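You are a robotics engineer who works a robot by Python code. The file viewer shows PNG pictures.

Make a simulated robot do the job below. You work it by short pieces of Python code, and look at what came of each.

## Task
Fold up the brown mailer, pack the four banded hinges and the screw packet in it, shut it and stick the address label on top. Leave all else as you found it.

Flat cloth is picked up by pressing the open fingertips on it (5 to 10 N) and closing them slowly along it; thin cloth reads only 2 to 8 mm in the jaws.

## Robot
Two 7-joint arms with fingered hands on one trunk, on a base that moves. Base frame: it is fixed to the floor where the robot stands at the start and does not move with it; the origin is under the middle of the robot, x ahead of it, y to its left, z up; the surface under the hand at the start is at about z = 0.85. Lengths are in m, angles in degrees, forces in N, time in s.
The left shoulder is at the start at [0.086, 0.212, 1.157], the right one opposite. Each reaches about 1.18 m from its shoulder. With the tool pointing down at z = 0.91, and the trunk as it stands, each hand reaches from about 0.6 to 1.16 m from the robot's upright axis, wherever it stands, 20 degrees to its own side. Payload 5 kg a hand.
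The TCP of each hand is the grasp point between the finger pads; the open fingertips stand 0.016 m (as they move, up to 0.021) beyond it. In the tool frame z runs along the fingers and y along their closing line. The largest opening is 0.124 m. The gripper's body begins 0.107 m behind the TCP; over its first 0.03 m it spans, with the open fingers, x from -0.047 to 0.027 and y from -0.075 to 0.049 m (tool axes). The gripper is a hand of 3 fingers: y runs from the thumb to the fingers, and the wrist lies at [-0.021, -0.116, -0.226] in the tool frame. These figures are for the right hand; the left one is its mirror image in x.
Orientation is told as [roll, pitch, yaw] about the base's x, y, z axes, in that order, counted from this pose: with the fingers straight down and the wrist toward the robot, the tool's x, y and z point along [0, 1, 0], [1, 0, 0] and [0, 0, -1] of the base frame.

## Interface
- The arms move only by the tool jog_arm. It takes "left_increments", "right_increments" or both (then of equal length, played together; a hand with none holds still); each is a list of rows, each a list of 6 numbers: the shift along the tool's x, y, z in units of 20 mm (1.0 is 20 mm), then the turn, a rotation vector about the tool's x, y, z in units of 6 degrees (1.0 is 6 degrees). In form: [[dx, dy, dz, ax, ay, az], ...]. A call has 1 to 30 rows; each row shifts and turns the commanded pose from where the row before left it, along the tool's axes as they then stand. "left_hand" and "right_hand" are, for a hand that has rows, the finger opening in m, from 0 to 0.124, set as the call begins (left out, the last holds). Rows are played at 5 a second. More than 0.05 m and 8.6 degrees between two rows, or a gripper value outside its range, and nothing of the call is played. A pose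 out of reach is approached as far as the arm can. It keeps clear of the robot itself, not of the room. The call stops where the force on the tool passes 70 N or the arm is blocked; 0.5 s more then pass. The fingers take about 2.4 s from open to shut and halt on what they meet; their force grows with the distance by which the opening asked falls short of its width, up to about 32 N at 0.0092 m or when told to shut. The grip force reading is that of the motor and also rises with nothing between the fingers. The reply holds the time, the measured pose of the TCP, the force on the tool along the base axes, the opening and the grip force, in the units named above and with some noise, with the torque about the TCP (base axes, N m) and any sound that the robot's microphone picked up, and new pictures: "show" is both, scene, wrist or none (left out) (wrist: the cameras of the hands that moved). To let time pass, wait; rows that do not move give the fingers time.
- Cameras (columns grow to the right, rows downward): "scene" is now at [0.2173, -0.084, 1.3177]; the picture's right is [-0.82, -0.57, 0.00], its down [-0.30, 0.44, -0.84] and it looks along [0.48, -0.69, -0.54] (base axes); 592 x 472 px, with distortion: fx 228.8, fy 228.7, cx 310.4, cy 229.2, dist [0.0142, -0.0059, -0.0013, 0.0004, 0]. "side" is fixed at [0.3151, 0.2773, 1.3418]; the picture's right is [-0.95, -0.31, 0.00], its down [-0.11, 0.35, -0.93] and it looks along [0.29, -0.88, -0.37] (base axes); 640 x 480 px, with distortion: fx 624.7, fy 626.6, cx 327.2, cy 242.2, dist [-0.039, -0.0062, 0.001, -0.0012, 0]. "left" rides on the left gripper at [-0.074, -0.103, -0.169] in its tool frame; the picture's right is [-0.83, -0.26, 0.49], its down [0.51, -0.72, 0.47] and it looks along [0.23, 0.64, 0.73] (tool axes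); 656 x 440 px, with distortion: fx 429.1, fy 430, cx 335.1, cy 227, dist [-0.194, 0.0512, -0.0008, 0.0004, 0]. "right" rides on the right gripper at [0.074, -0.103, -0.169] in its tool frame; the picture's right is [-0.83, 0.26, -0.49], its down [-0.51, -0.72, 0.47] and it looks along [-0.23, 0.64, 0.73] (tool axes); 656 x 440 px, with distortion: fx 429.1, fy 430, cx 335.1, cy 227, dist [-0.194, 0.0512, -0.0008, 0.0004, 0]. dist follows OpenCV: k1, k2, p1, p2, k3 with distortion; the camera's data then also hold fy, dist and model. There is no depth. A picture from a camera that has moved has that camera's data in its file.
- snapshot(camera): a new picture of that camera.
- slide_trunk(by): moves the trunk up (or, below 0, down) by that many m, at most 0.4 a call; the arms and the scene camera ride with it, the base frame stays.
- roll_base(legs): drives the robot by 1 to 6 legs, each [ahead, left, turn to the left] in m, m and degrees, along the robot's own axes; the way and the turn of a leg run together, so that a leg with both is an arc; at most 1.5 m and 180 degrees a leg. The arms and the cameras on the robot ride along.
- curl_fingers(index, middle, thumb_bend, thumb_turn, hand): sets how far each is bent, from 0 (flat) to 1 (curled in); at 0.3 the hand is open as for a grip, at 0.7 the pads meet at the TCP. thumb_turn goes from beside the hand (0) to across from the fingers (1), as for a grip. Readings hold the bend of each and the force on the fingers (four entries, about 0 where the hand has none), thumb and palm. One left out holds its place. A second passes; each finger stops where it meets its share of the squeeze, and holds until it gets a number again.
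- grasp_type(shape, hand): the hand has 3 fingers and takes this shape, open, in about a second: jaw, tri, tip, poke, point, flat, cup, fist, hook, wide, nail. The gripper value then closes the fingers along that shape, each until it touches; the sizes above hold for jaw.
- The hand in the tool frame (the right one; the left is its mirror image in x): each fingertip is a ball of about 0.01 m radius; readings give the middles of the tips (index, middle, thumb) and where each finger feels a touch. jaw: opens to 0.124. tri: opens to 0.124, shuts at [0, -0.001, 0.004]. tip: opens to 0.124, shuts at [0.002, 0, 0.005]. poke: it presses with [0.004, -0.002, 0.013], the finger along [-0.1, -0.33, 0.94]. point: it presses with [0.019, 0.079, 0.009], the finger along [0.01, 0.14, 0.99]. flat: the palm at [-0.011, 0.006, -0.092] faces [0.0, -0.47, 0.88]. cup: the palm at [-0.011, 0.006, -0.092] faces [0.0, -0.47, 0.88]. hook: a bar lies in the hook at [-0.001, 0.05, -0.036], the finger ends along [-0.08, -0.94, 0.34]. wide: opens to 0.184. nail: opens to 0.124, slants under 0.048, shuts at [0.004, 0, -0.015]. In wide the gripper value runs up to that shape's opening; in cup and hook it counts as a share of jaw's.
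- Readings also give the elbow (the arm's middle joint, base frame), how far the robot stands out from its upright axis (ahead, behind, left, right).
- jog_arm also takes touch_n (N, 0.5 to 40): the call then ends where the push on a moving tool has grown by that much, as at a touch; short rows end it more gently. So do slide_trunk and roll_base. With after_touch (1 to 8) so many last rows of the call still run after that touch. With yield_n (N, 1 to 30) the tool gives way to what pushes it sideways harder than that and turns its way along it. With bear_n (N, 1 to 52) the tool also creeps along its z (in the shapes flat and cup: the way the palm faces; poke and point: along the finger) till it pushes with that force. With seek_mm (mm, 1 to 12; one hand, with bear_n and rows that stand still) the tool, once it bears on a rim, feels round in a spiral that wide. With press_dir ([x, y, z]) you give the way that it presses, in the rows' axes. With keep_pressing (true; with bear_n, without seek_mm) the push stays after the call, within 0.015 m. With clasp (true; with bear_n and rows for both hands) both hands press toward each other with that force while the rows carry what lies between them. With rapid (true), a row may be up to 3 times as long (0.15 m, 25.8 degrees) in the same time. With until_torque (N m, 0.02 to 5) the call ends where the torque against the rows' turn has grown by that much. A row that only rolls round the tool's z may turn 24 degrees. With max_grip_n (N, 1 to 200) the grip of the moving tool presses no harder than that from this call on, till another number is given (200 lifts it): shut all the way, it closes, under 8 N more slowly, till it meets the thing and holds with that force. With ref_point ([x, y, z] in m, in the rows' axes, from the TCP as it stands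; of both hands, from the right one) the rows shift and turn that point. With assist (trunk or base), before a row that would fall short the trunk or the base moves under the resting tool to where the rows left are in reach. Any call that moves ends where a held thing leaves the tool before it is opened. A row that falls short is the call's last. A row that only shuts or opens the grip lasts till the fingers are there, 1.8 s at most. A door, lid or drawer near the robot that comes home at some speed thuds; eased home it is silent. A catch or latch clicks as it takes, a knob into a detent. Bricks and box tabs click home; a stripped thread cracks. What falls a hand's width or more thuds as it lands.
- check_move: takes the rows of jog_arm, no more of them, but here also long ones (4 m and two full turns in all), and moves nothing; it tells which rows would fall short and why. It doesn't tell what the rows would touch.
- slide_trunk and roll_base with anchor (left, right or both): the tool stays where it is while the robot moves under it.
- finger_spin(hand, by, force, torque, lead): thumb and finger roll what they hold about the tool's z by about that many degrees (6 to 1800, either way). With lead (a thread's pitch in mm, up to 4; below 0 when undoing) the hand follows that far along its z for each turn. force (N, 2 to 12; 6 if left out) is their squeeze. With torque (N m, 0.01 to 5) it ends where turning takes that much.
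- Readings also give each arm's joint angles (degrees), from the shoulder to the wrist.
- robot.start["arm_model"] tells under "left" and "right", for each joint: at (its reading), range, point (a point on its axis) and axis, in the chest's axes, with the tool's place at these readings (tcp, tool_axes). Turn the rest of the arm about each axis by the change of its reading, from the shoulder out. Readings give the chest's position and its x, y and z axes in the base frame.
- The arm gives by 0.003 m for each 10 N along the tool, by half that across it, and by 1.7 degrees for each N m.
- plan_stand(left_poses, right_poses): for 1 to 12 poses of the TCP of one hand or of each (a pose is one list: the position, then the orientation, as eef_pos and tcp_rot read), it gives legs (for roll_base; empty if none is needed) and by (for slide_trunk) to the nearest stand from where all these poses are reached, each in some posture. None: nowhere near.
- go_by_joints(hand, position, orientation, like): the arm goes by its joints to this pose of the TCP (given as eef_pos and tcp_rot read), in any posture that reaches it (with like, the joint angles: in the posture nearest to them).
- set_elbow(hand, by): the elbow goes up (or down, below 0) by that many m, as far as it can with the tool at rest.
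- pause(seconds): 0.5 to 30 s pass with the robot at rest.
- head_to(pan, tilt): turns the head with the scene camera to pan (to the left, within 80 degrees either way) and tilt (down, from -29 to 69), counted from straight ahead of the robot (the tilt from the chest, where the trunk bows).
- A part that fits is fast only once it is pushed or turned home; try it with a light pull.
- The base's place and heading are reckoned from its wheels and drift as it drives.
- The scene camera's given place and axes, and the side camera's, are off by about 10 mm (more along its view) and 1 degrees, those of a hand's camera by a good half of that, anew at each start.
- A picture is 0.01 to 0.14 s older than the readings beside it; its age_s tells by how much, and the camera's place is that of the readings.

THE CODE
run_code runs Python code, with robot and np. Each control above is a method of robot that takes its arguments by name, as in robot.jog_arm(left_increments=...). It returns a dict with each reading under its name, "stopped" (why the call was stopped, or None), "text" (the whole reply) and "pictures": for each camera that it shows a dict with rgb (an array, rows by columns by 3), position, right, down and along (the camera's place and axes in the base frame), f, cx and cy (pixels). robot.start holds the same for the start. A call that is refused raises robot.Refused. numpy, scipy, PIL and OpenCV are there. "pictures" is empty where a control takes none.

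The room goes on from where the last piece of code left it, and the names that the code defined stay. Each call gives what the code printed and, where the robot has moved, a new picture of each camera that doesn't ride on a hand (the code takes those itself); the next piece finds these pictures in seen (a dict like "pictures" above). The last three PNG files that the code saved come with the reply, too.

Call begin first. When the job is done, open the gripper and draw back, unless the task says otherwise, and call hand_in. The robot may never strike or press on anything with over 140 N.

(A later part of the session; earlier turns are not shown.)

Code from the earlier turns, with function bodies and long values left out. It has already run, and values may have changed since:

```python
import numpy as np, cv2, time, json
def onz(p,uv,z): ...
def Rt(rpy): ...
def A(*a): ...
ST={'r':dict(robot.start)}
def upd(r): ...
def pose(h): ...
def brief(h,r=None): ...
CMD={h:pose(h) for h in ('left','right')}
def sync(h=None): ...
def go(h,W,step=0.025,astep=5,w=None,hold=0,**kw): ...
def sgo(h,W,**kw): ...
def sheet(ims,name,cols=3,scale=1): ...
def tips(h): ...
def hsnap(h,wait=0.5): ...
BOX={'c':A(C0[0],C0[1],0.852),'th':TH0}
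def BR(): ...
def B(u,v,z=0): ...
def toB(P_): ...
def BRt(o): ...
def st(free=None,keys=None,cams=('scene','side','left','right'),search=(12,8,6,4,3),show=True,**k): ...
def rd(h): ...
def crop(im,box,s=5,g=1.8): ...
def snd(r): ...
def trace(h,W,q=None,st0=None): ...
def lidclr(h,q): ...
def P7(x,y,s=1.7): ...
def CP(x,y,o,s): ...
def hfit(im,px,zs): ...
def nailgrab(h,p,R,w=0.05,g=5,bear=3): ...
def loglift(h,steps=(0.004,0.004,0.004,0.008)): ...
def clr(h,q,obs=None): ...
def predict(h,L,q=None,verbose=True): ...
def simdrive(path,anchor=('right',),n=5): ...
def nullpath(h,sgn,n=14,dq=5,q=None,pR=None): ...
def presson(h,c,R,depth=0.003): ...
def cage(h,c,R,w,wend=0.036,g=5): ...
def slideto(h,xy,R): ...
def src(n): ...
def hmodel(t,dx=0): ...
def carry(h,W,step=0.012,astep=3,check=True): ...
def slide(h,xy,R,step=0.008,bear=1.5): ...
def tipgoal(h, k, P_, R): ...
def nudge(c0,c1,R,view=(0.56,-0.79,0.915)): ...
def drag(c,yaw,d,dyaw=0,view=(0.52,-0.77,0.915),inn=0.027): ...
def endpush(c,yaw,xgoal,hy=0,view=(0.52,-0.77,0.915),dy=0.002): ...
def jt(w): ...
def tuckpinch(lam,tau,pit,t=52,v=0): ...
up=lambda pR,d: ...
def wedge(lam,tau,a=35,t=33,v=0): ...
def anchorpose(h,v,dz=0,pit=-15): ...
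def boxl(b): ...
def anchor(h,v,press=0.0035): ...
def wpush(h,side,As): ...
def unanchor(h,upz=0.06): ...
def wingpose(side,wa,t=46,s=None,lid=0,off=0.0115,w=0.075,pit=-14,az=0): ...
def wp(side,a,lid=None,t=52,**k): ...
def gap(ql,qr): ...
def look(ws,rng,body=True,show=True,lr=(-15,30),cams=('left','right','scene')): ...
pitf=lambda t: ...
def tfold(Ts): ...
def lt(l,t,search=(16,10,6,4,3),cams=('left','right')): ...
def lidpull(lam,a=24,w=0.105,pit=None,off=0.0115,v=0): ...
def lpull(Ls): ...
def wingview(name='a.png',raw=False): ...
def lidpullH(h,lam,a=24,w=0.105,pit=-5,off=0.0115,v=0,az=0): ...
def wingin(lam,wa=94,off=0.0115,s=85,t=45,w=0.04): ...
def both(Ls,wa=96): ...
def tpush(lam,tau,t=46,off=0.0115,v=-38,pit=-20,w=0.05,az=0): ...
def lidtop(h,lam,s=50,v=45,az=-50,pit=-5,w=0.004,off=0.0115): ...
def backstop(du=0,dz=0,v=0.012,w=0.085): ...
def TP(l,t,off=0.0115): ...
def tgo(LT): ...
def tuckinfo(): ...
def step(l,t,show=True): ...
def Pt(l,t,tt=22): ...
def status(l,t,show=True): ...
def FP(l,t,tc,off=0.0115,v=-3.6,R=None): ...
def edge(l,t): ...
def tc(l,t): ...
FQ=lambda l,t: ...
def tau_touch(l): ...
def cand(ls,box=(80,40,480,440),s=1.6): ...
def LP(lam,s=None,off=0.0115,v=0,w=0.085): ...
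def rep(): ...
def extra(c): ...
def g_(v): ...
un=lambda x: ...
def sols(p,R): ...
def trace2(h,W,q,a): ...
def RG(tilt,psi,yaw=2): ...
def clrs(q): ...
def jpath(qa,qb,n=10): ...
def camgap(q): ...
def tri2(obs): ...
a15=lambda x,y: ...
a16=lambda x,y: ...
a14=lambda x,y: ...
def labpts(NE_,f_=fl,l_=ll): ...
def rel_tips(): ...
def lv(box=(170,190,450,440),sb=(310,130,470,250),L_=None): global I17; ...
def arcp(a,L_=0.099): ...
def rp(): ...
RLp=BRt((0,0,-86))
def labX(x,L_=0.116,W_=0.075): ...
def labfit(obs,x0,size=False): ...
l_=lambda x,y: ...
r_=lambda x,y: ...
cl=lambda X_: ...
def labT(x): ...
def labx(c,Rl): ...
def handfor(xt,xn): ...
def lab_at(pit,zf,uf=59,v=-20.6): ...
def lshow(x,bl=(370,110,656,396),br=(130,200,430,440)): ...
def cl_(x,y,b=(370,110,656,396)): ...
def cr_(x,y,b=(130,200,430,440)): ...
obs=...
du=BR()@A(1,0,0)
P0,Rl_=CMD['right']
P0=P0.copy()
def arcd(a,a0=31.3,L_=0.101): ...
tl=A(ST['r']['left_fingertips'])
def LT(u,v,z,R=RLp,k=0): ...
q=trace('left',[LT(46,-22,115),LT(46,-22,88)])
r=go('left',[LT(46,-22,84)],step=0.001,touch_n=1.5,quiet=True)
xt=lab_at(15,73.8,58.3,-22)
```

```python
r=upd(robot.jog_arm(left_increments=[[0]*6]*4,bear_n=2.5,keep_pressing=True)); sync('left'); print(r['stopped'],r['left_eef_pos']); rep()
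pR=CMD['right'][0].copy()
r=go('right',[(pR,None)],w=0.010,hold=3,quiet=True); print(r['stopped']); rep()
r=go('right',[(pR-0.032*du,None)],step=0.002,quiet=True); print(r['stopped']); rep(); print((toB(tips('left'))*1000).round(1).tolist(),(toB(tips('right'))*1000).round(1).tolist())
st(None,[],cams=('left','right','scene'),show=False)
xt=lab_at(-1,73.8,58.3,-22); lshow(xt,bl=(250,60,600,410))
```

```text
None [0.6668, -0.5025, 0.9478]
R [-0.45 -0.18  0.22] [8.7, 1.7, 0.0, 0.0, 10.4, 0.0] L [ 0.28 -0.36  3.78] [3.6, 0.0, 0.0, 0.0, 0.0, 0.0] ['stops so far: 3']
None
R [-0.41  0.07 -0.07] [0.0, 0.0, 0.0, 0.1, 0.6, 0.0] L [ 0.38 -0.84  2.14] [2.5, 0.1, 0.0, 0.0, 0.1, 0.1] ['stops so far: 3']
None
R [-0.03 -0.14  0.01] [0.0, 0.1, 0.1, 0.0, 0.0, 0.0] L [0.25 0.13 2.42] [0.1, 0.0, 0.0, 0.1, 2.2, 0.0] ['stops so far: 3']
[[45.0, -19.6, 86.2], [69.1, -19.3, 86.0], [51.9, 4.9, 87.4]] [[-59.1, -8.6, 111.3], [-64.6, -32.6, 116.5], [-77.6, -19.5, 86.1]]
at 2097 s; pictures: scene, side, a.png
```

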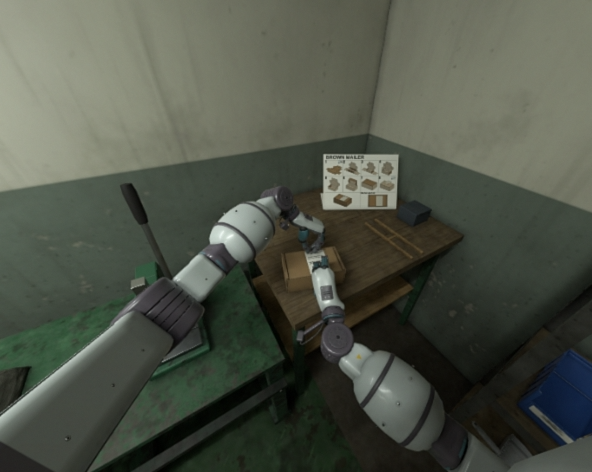

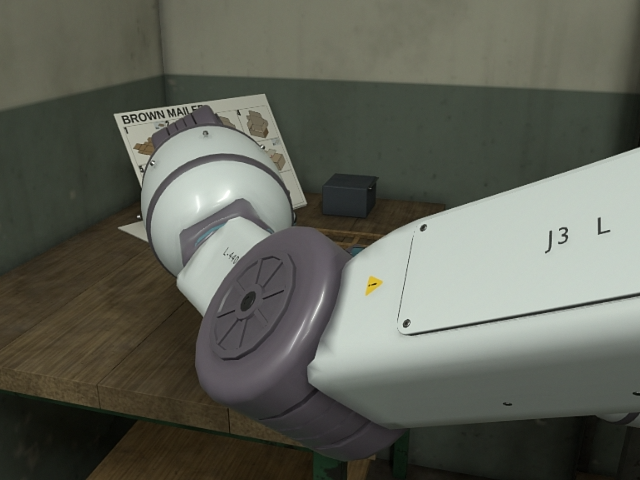

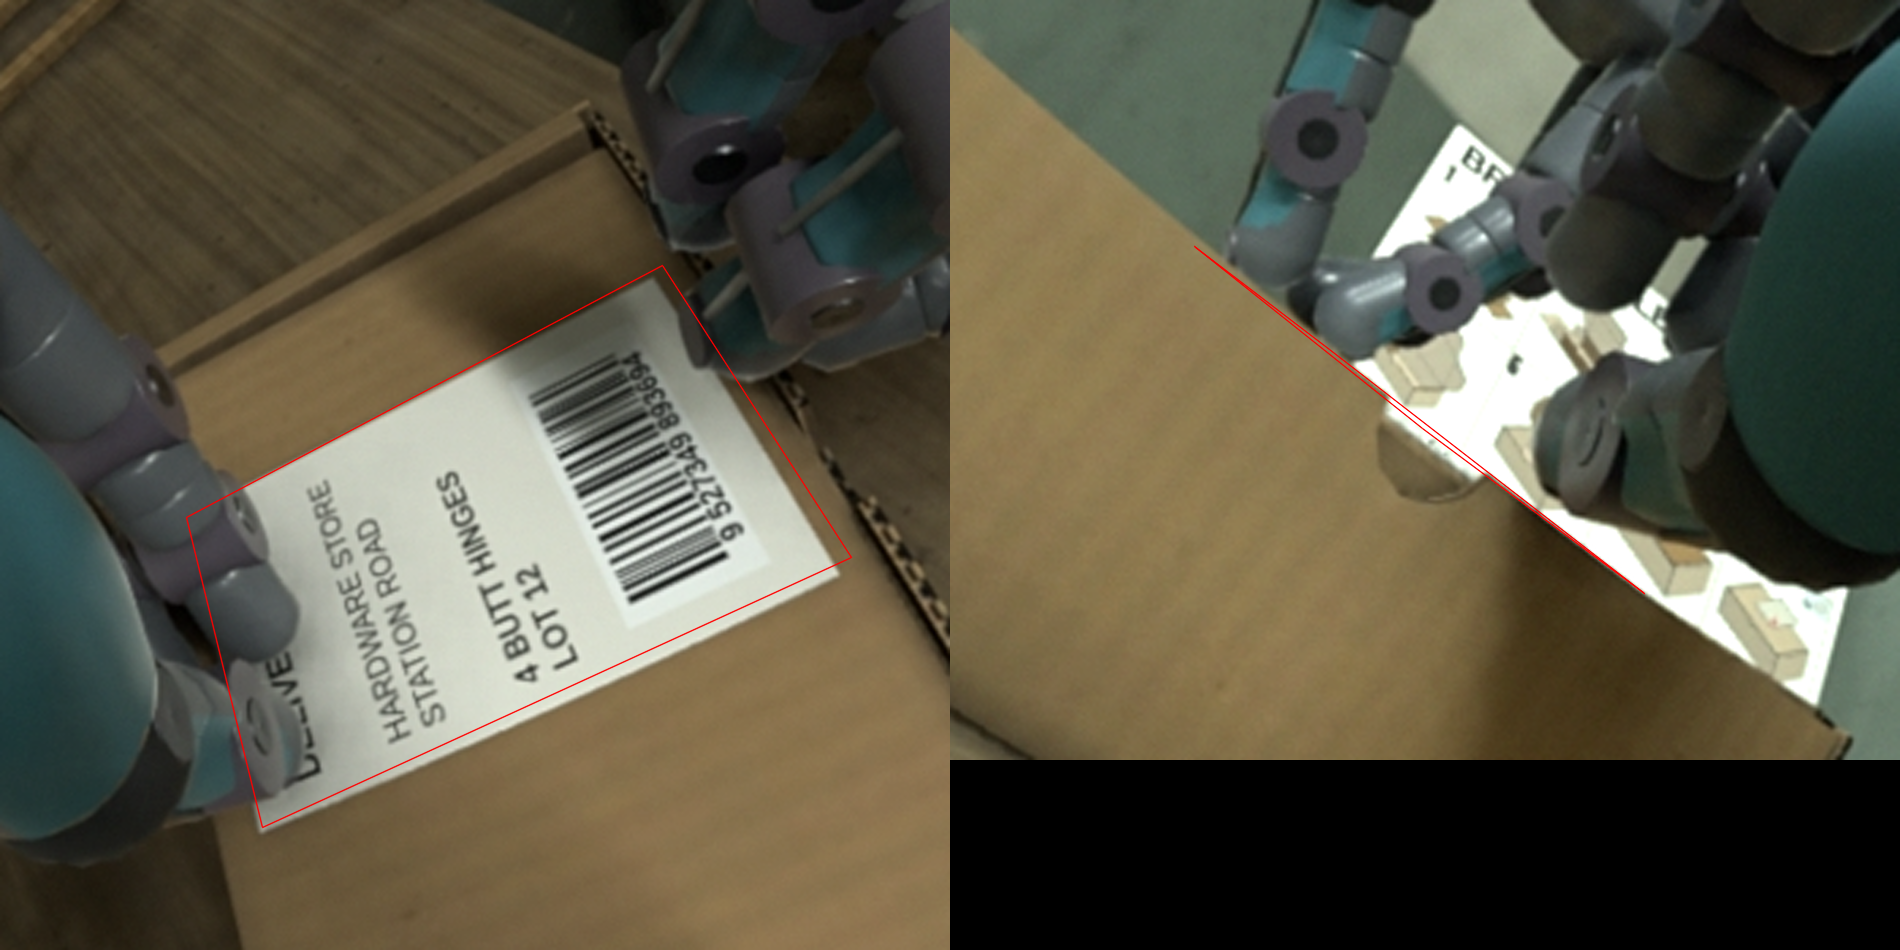

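```python
pR,RR_=CMD['right']
Wr=[(pR-0.012*du+A(0,0,0.02),RR_),(B(-0.10,-0.07,0.16),RR_),(B(-0.10,-0.13,0.17),Rt((-15,-45,-8)))]
qr=trace('right',Wr)
for w_ in Wr: r=sgo('right',[w_],step=0.012,astep=3,quiet=True); brief('right')
sync('left')
def zs(u): return 73.8-(67-u)*0.027
def press(u,v,F=8,dwell=5):
    p=B(u/1000,v/1000,(zs(u)+17)/1000)-RLp@A(0.003,0.002,0)
    pc=CMD['left'][0]
    go('left',[(A(pc[0],pc[1],p[2]+0.008),RLp),(p+A(0,0,0.008),RLp),(p+A(0,0,0.002),RLp)],step=0.01,quiet=True)
    r=upd(robot.jog_arm(left_increments=[[0]*6]*(dwell+8),bear_n=F)); sync('left')
    p_,R_=pose('left'); tc_=[(toB(p_+R_@A(t))*1000).round().tolist() for t,f in zip(r['left_touch'],[r['left_finger forces'][i] for i in (0,1,4)]) if t is not None and f>0.4]
    print((u,v),'F',r['left_mean force'],r['left_finger forces'],tc_,r['stopped'],snd(r))
press(0,-21)
go('left',[(CMD['left'][0]+A(0,0,0.012),RLp)],step=0.004,quiet=True)
st(['x','y','th'],['owL','owR','front','back','stL','stR','lid'],cams=('left','right','scene'),show=False,search=(4,3))
lshow(xt,bl=(200,60,600,440),br=(0,100,430,440))
```

```text
[-86.0, -18.0, 122.0] (0.095, 'cam', 'table') 0.0 [8.0, 29.0, -31.0, 116.0, -72.0, -47.0, 78.0] [-0.12, -0.54, 0.94]
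   [-100.0, -70.0, 160.0] (0.111, 'cam', 'table') 0.0 [6.0, 35.0, -27.0, 122.0, -65.0, -46.0, 76.0] [-0.15, -0.58, 0.97]
   [-100.0, -130.0, 170.0] (0.099, 'upper', 'shelf') 0.0001 [10.0, 52.0, -24.0, 128.0, -27.0, -49.0, 63.0] [-0.15, -0.69, 1.06]
  pred right clear (0.095, 'cam', 'table') ikerr 0.0000 q [  8.  29. -31. 116. -72. -47.  78.] elb [-0.12 -0.54  0.94]
right pos [0.5309, -0.476, 0.9744] rot [-21.9, -61.8, -6.9] F [0.0, 0.1, 0.1] w 0.0102 ff [0.0, 0.0, 0.1, 0.1, 0.0, 0.0] elb [-0.1187, -0.5408, 0.939] q [8.6, 29.0, -31.4, 116.1, -71.9, -46.8, 77.7] 
  pred right clear (0.119, 'cam', 'table') ikerr 0.0000 q [  6.  35. -27. 122. -65. -47.  76.] elb [-0.15 -0.58  0.97]
right pos [0.5035, -0.5222, 1.0124] rot [-21.9, -61.8, -6.9] F [-0.7, 0.3, 0.8] w 0.0102 ff [0.1, 0.1, 0.1, 0.0, 0.1, 0.0] elb [-0.1464, -0.5833, 0.9689] q [6.2, 35.5, -26.8, 121.9, -65.2, -46.4, 76.3] 
  pred right clear (0.097, 'upper', 'shelf') ikerr 0.0001 q [ 10.  52. -24. 128. -27. -49.  63.] elb [-0.15 -0.69  1.06]
right pos [0.4875, -0.5815, 1.0238] rot [-14.7, -45.5, -8.6] F [0.7, 0.3, 0.6] w 0.0102 ff [0.0, 0.0, 0.0, 0.0, 0.0, 0.0] elb [-0.1512, -0.6858, 1.0612] q [9.9, 51.4, -23.8, 127.6, -27.6, -49.1, 63.3] 
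(0, -21) F [0.57, 0.57, 7.18] [0.0, 0.0, 0.0, 0.0, 6.9, 0.0] [[-6.0, -1.0, 73.0]] None ['stops so far: 3']
fit n 304 med 0.56 {'x': 618.2, 'y': -479.4, 'th': -15.0} inT [  9.1 114.1]
at 2108 s; pictures: scene, side, a.png
```

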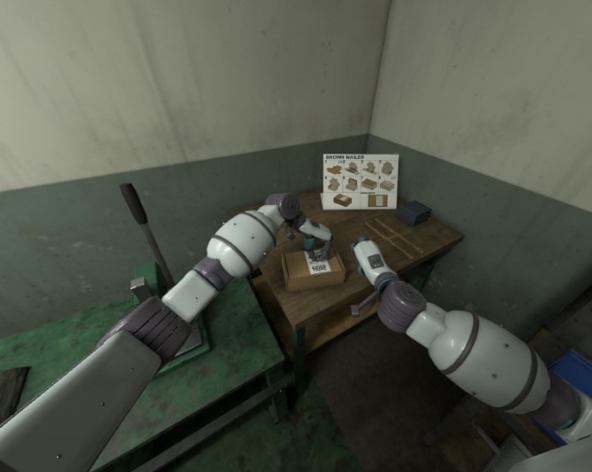

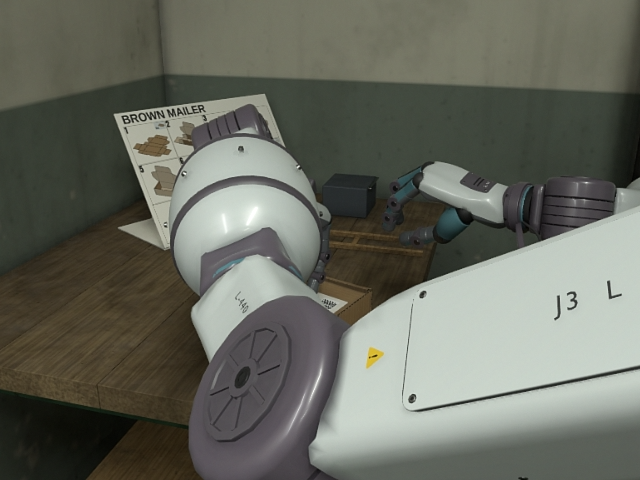

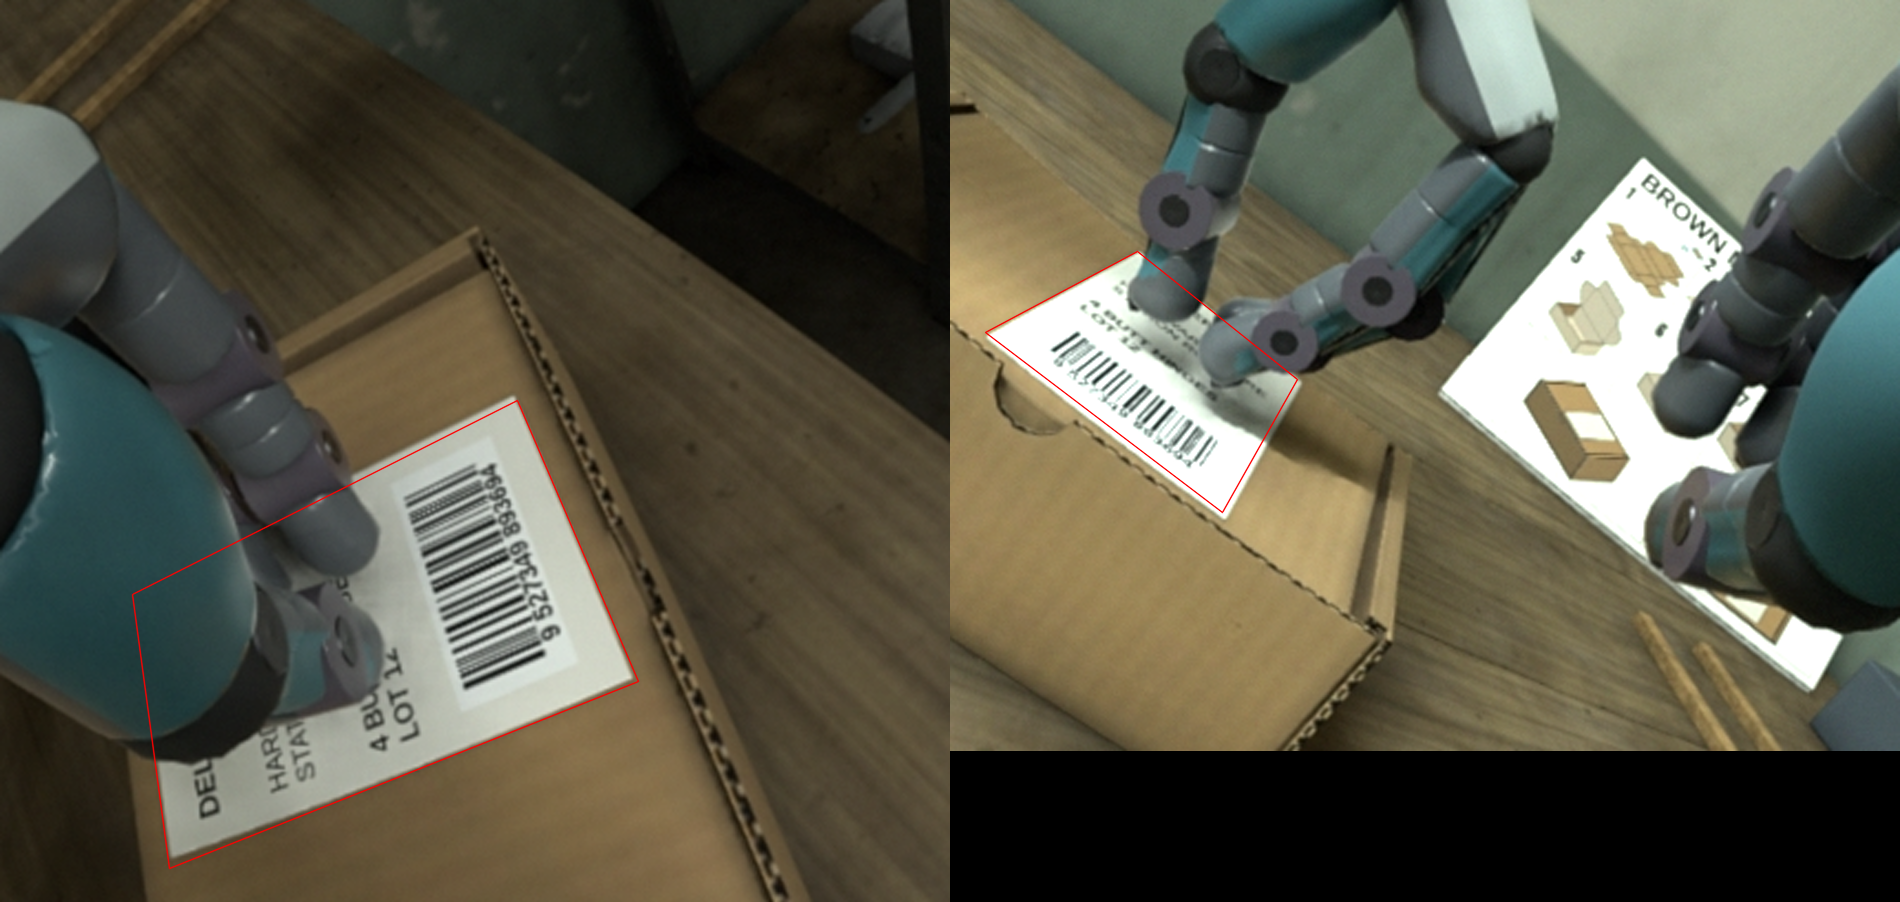

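```python
pts=[(0,-21)]+[(u,v) for i,u in enumerate((46,23,0,-23,-46)) for v in ((6,-21,-48) if i%2==0 else (-48,-21,6))]
for i,(u,v) in enumerate(pts):
    press(u+6,v-20,F=11 if i==0 else 9,dwell=4 if i else 8)
go('left',[(CMD['left'][0]+A(0,0,0.02),RLp),(B(0.06,0.0,0.15),RLp),(B(0.10,0.02,0.145),RLp)],step=0.008,quiet=True)
st(['x','y','th'],['owL','owR','front','back','stL','stR','lid'],cams=('left','right','scene'),show=False,search=(4,3))
lshow(xt,bl=(340,110,656,426),br=(0,100,430,440))
```

```text
(6, -41) F [0.78, 0.76, 10.32] [0.0, 1.4, 0.1, 0.0, 9.4, 0.1] [[23.0, -45.0, 72.0], [-4.0, -23.0, 71.0]] None ['stops so far: 3']
(52, -14) F [-0.51, -1.38, 8.71] [0.1, 0.1, 0.1, 0.1, 8.6, 0.0] [[45.0, 3.0, 74.0]] None ['stops so far: 3']
(52, -41) F [0.44, 1.2, 8.75] [0.1, 0.1, 0.0, 0.0, 8.9, 0.0] [[44.0, -20.0, 73.0]] None ['stops so far: 3']
(52, -68) F [0.74, 1.42, 8.74] [0.0, 0.1, 0.0, 0.0, 9.5, 0.1] [[43.0, -52.0, 71.0]] None ['stops so far: 3']
(29, -68) F [-0.57, 1.38, 8.42] [0.1, 0.0, 0.1, 0.0, 9.5, 0.0] [[19.0, -49.0, 72.0]] None ['stops so far: 3']
(29, -41) F [-0.01, 1.05, 8.85] [0.1, 0.0, 0.1, 0.0, 7.4, 0.0] [[19.0, -21.0, 73.0]] None ['stops so far: 3']
(29, -14) F [0.76, 0.82, 8.61] [0.1, 0.3, 0.1, 0.0, 7.2, 0.1] [[20.0, 5.0, 73.0]] None ['stops so far: 3']
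(6, -14) F [0.06, 0.61, 8.6] [0.0, 1.1, 0.1, 0.1, 7.5, 0.0] [[22.0, -17.0, 71.0], [-3.0, 5.0, 71.0]] None ['stops so far: 3']
(6, -41) F [0.87, 0.39, 8.25] [0.0, 0.3, 0.0, 0.1, 7.6, 0.0] [[-1.0, -22.0, 71.0]] None ['stops so far: 3']
(6, -68) F [0.42, 0.47, 8.55] [0.0, 0.0, 0.0, 0.0, 8.8, 0.0] [[-2.0, -48.0, 71.0]] None ['stops so far: 3']
(-17, -68) F [0.19, 1.29, 8.42] [0.0, 0.6, 0.1, 0.0, 8.5, 0.0] [[0.0, -70.0, 73.0], [-26.0, -48.0, 72.0]] None ['stops so far: 3']
(-17, -41) F [1.3, 1.58, 8.7] [0.0, 0.5, 0.1, 0.1, 7.8, 0.0] [[3.0, -46.0, 73.0], [-26.0, -22.0, 72.0]] None ['stops so far: 3']
(-17, -14) F [-0.14, 0.82, 8.84] [0.0, 2.4, 0.1, 0.0, 7.7, 0.0] [[-0.0, -19.0, 71.0], [-26.0, 2.0, 70.0]] None ['stops so far: 3']
(-40, -14) F [0.79, 0.69, 8.28] [0.0, 4.5, 0.0, 0.0, 3.7, 0.0] [[-22.0, -16.0, 73.0], [-47.0, 7.0, 72.0]] None ['stops so far: 3']
(-40, -41) F [-0.07, 0.93, 8.73] [0.0, 0.6, 0.0, 0.0, 9.4, 0.0] [[-23.0, -46.0, 71.0], [-50.0, -24.0, 70.0]] None ['stops so far: 3']
(-40, -68) F [0.34, -0.77, 8.43] [0.0, 0.3, 0.0, 0.1, 10.4, 0.1] [[-49.0, -51.0, 69.0]] None ['stops so far: 3']
fit n 332 med 0.81 {'x': 618.5, 'y': -480.0, 'th': -14.6} inT [  9.3 113.4]
at 2182 s; pictures: scene, side, a.png
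```

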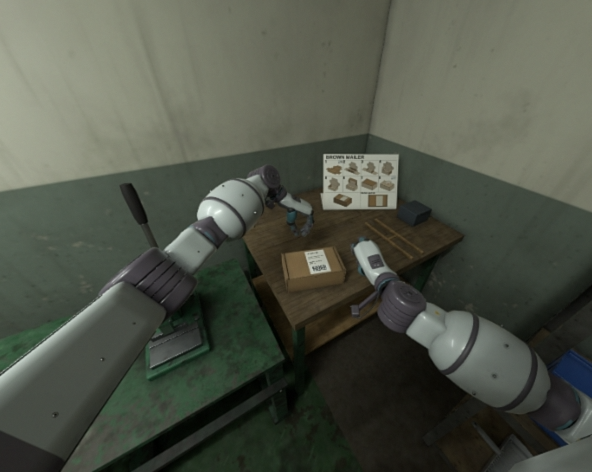

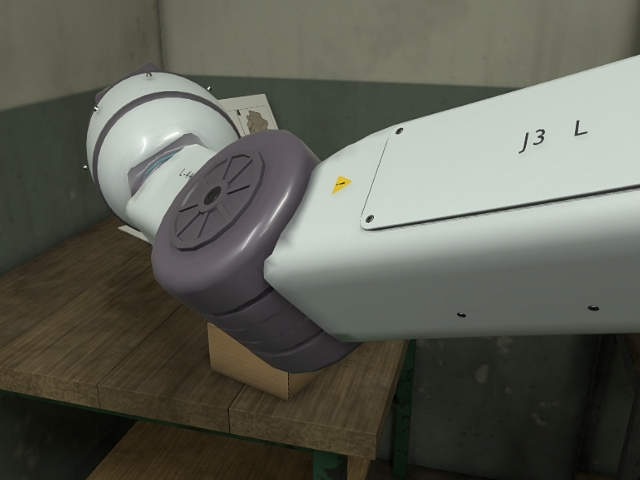

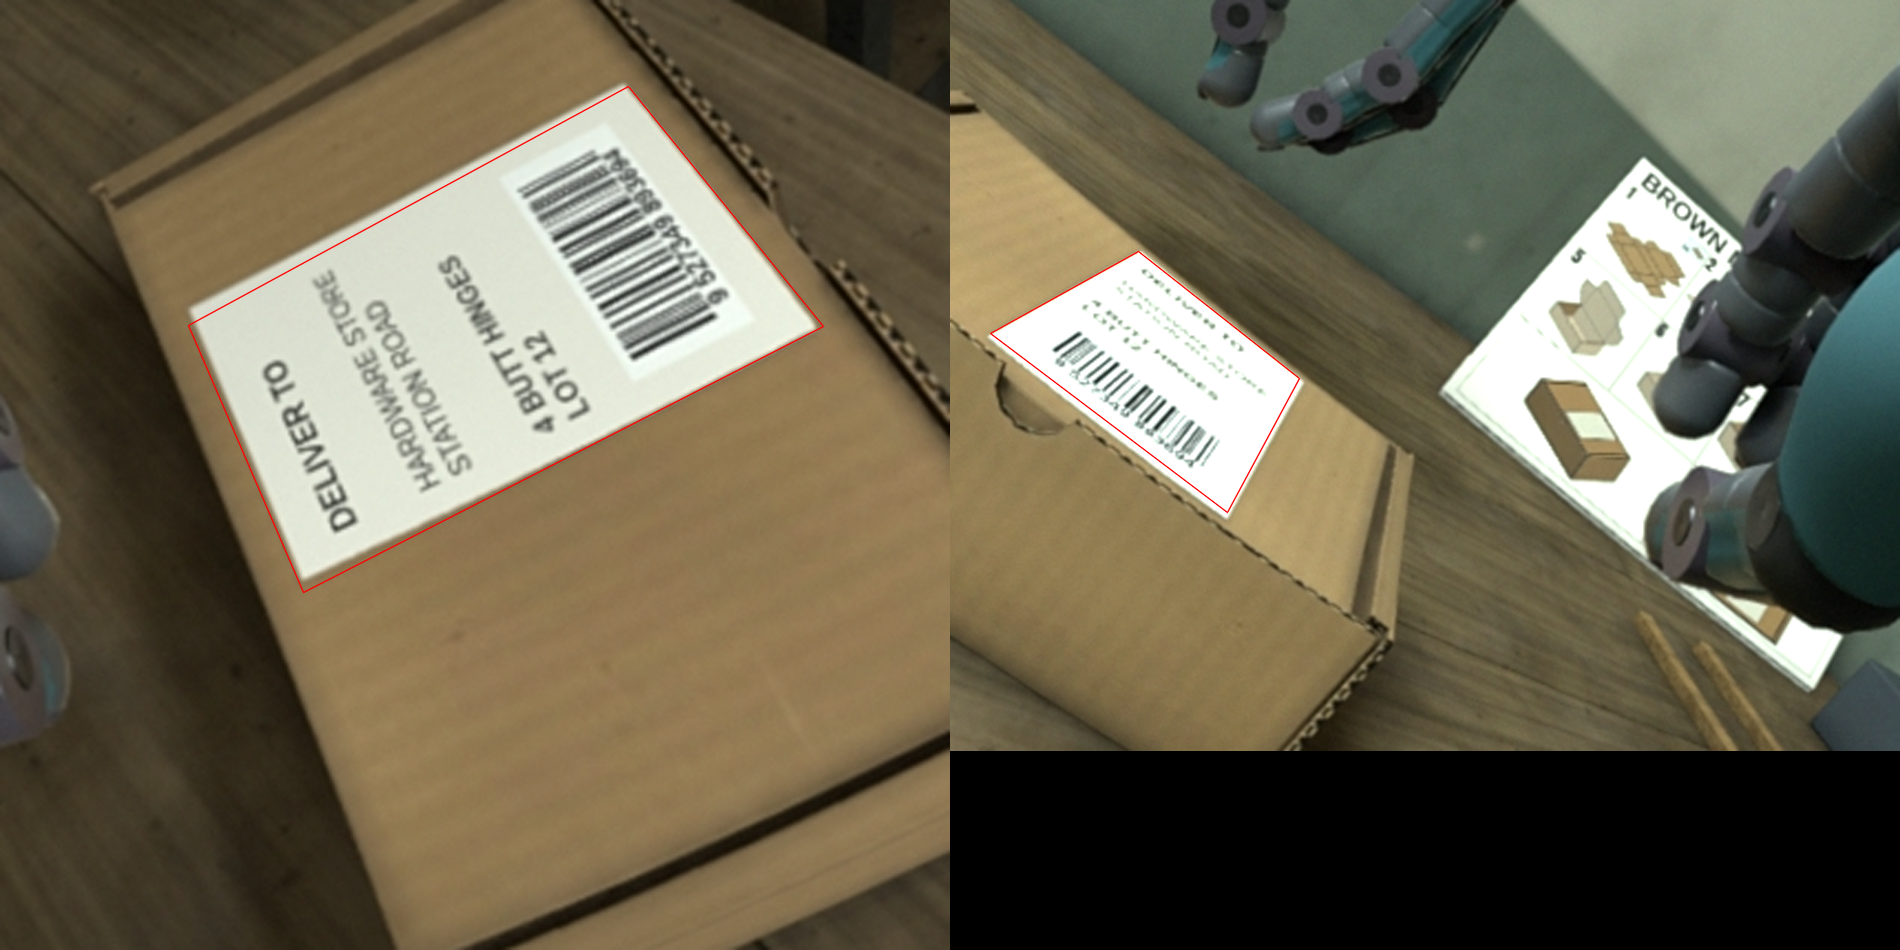

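```python
Ra=BRt((0,-30,0)); wv=0.10; tt=jt(wv)
def RPad(u,v,z): return (B(u/1000,v/1000,z/1000)-Ra@((tt[0]+tt[1])/2),Ra)
Wr=[RPad(-45,-60,170),RPad(-38,-28,115),RPad(-38,-28,90)]
qr=trace('right',Wr); print(gap(A(ST['r']['left_joint angles']),qr))
p_,R_=Wr[-1]; print('thumb',(toB(p_+R_@tt[2])*1000).round())
Lb=IM['left']
r=sgo('right',Wr[:1],step=0.012,astep=3,w=wv,hold=3,quiet=True); brief('right')
r=sgo('right',Wr[1:],step=0.008,quiet=True,touch_n=4); brief('right'); print((toB(tips('right'))*1000).round(1).tolist())
```

```text
[-99.0, -56.0, 145.0] (0.095, 'upper', 'shelf') 0.0 [21.0, 49.0, -31.0, 128.0, -3.0, -59.0, 56.0] [-0.08, -0.69, 1.05]
   [-92.0, -24.0, 90.0] (0.11, 'upper', 'shelf') 0.0 [20.0, 43.0, -34.0, 123.0, -10.0, -56.0, 57.0] [-0.08, -0.65, 1.02]
   [-92.0, -24.0, 65.0] (0.142, 'upper', 'shelf') 0.0 [19.0, 42.0, -35.0, 121.0, -12.0, -54.0, 58.0] [-0.08, -0.64, 1.01]
(0.26, 'fore', 'cam')
thumb [-142.  -24.   32.]
  pred right clear (0.094, 'upper', 'shelf') ikerr 0.0000 q [ 21.  49. -31. 128.  -3. -59.  56.] elb [-0.08 -0.69  1.05]
right pos [0.5101, -0.5094, 0.9975] rot [0.1, -30.3, -14.4] F [-0.1, 0.0, -0.1] w 0.1003 ff [0.1, 0.0, 0.0, 0.0, 0.0, 0.1] elb [-0.0854, -0.6851, 1.053] q [21.5, 48.9, -31.2, 127.7, -2.5, -58.3, 56.3] 
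  pred right clear (0.115, 'upper', 'shelf') ikerr 0.0000 q [ 19.  42. -35. 121. -12. -54.  58.] elb [-0.08 -0.64  1.01]
right pos [0.5239, -0.4791, 0.9174] rot [0.1, -30.3, -14.4] F [-0.3, 0.5, -0.1] w 0.1003 ff [0.0, 0.1, 0.1, 0.1, 0.0, 0.1] elb [-0.0836, -0.6401, 1.0077] q [18.3, 41.9, -34.4, 120.4, -12.2, -53.2, 57.8] 
[[-37.9, -14.8, 91.3], [-37.9, -37.3, 90.9], [-142.5, -23.2, 31.3]]
at 2188 s; pictures: scene, side
```

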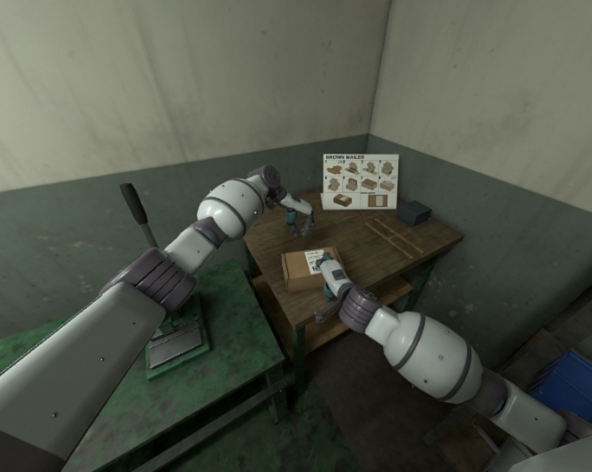

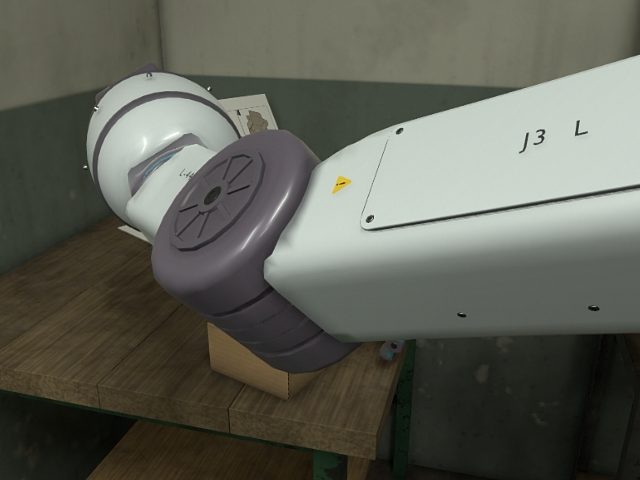

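```python
r=go('right',[RPad(-38,-28,78)],step=0.001,touch_n=2.5,quiet=True); rp(); sync('right')
dn=(Ra.T@A(0,0,-1)).tolist(); dv=Ra.T@(BR()@A(0,1,0))
r=upd(robot.jog_arm(right_increments=[[0]*6]*4,bear_n=3,press_dir=dn)); rp()
for i in range(2):
    r=upd(robot.jog_arm(right_increments=[[float(x) for x in dv*0.05]+[0,0,0]]*4+[[0]*6]*2,bear_n=3,press_dir=dn)); print((A(r['right_mean force'])@BR()).round(2),r['right_finger forces'],(toB(tips('right'))*1000).round(1).tolist()[:2])
sync('right'); p_=CMD['right'][0]
r=go('right',[(p_+A(0,0,0.02),Ra),RPad(-45,-50,160)],step=0.008,quiet=True)
La=hsnap('left'); bl=(340,110,656,426)
dif=np.clip(128+2*(La['rgb'].astype(int)-Lb['rgb'].astype(int)),0,255).astype('u1')
sheet([crop(La,bl,3,1.3),crop({'rgb':dif},bl,3,1)],'a.png',2)
```

```text
[0.525, -0.4803, 0.9069] F [-0.81, -0.08, 2.07] w 0.1007 [0.5, 1.3, 0.0, 0.0, 0.1, 0.0] [[0.0082, 0.0552, 0.0133], [-0.0175, 0.0617, 0.015], None] None ['stops so far: 3']
[0.5253, -0.4804, 0.9071] F [-0.86, 0.33, 2.61] w 0.1008 [0.1, 2.5, 0.0, 0.1, 0.0, 0.0] [None, [-0.016, 0.0611, 0.0158], None] None ['stops so far: 3']
[ 0.35 -1.32  2.55] [0.1, 3.0, 0.0, 0.0, 0.0, 0.1] [[-36.6, -11.8, 80.1], [-36.3, -35.3, 80.1]]
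[-0.05 -0.8   3.21] [0.2, 2.6, 0.0, 0.1, 0.0, 0.0] [[-36.1, -7.7, 80.3], [-36.7, -31.6, 80.4]]
at 2199 s; pictures: scene, side, a.png
```

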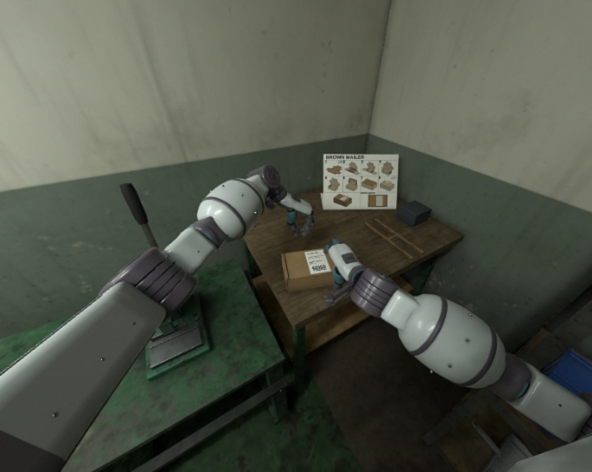

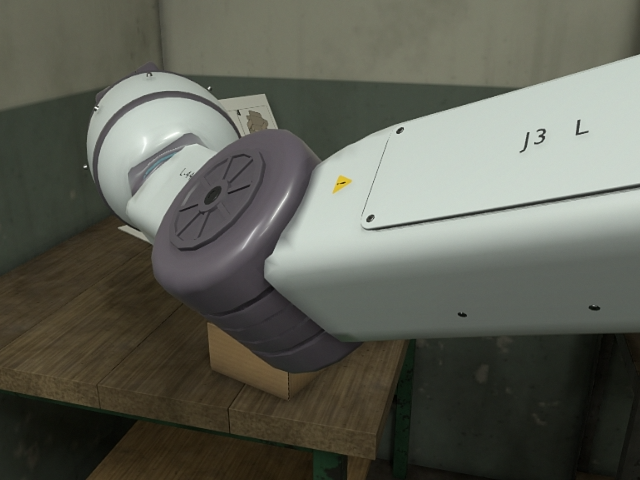

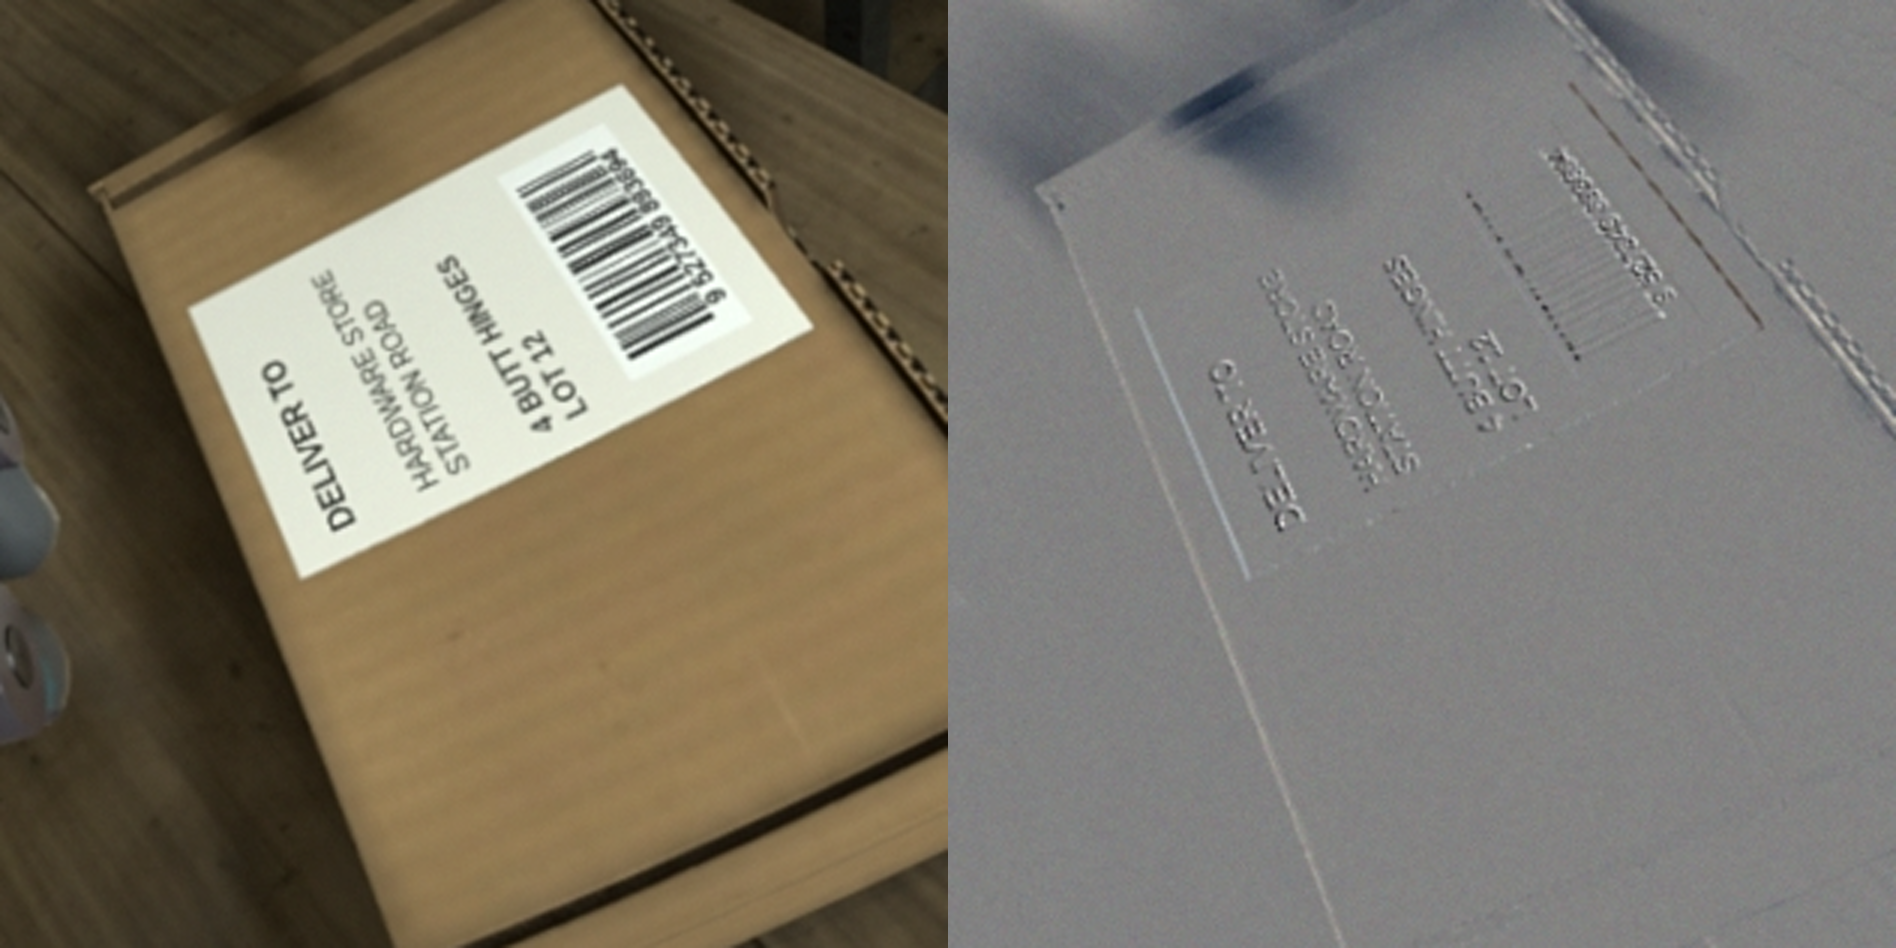

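```python
Ra=BRt((0,-52,0)); wv=0.055; tt=jt(wv)
Wr=[RPad(-45,-45,150),RPad(-42,-28,115),RPad(-42,-28,90)]
qr=trace('right',Wr); p_,R_=RPad(-42,-28,80); print('thumb',(toB(p_+R_@tt[2])*1000).round())
r=sgo('right',Wr[:1],step=0.012,astep=3,w=wv,hold=3,quiet=True); brief('right')
r=sgo('right',Wr[1:],step=0.008,quiet=True,touch_n=4); brief('right'); print((toB(tips('right'))*1000).round(1).tolist())
assert r['stopped'] is None
r=go('right',[RPad(-42,-28,77)],step=0.001,touch_n=2.5,quiet=True); rp(); sync('right')
dn=(Ra.T@A(0,0,-1)).tolist(); dv=Ra.T@(BR()@A(0,1,0))
r=upd(robot.jog_arm(right_increments=[[0]*6]*4,bear_n=3,press_dir=dn)); rp()
for i in range(2):
    r=upd(robot.jog_arm(right_increments=[[float(x) for x in dv*0.05]+[0,0,0]]*4+[[0]*6]*2,bear_n=3,press_dir=dn)); print((A(r['right_mean force'])@BR()).round(2),r['right_finger forces'],(toB(tips('right'))*1000).round(1).tolist()[:2])
sync('right'); p_=CMD['right'][0]
r=go('right',[(p_+A(0,0,0.02),Ra),RPad(-50,-50,160)],step=0.008,quiet=True)
Lc=hsnap('left')
dif=np.clip(128+2*(Lc['rgb'].astype(int)-La['rgb'].astype(int)),0,255).astype('u1')
sheet([crop(Lc,bl,3,1.3),crop({'rgb':dif},bl,3,1)],'a.png',2)
```

```text
[-72.0, -41.0, 124.0] (0.124, 'upper', 'shelf') 0.0001 [9.0, 36.0, -24.0, 119.0, -41.0, -36.0, 70.0] [-0.13, -0.59, 0.97]
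   [-69.0, -24.0, 89.0] (0.118, 'cam', 'table') 0.0 [8.0, 31.0, -25.0, 116.0, -46.0, -33.0, 72.0] [-0.13, -0.56, 0.95]
   [-69.0, -24.0, 64.0] (0.098, 'cam', 'table') 0.0 [7.0, 29.0, -24.0, 113.0, -51.0, -30.0, 75.0] [-0.13, -0.54, 0.94]
thumb [-89. -24.  23.]
  pred right clear (0.129, 'upper', 'shelf') ikerr 0.0001 q [  9.  36. -24. 119. -41. -36.  70.] elb [-0.13 -0.59  0.97]
right pos [0.5397, -0.5011, 0.9756] rot [0.1, -51.7, -14.6] F [0.2, -0.2, -0.7] w 0.0559 ff [0.1, 0.1, 0.0, 0.0, 0.0, 0.1] elb [-0.1288, -0.5867, 0.9721] q [9.1, 35.4, -24.2, 119.3, -40.1, -36.0, 69.6] 
  pred right clear (0.098, 'cam', 'table') ikerr 0.0000 q [  7.  29. -23. 113. -50. -30.  74.] elb [-0.13 -0.54  0.94]
right pos [0.5472, -0.4852, 0.9164] rot [0.2, -51.7, -14.6] F [-0.5, 0.3, -0.2] w 0.0559 ff [0.0, 0.1, 0.0, 0.0, 0.0, 0.0] elb [-0.1316, -0.5385, 0.945] q [6.6, 28.8, -23.2, 112.6, -49.8, -29.9, 73.6] 
[[-40.3, -14.9, 89.9], [-41.1, -37.4, 89.6], [-89.9, -23.0, 31.8]]
right pos [0.546, -0.4861, 0.9055] rot [0.1, -51.8, -14.6] F [-0.1, -0.8, 0.7] w 0.0562 ff [0.5, 0.6, 0.0, 0.0, 0.1, 0.1] elb [-0.134, -0.5266, 0.9407] q [6.0, 27.9, -22.8, 111.5, -52.0, -28.7, 75.1] STOP stopped in row 13 (right hand): the force on the tool changed by as much as was asked
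   err mm [-0.1 -0.   2.4] deg [0.1 0.2 0.1]
[0.5461, -0.4861, 0.9057] F [0.15, -0.08, 1.3] w 0.056 [0.7, 1.1, 0.0, 0.1, 0.1, 0.0] [[0.0086, 0.0309, 0.0096], [-0.0185, 0.033, 0.0146], None] None ['stops so far: 3']
[0.5459, -0.486, 0.9059] F [-0.48, -0.14, 2.37] w 0.056 [0.5, 1.8, 0.0, 0.0, 0.0, 0.0] [[0.0089, 0.0296, 0.0108], [-0.0195, 0.0338, 0.0138], None] None ['stops so far: 3']
[-0.2  -1.29  3.2 ] [0.7, 2.3, 0.0, 0.0, 0.1, 0.0] [[-41.7, -10.5, 79.3], [-41.2, -36.1, 80.5]]
[ 1.05 -1.01  3.61] [1.1, 3.0, 0.1, 0.0, 0.1, 0.0] [[-41.6, -10.8, 79.3], [-41.9, -33.9, 79.9]]
at 2216 s; pictures: scene, side, a.png
```

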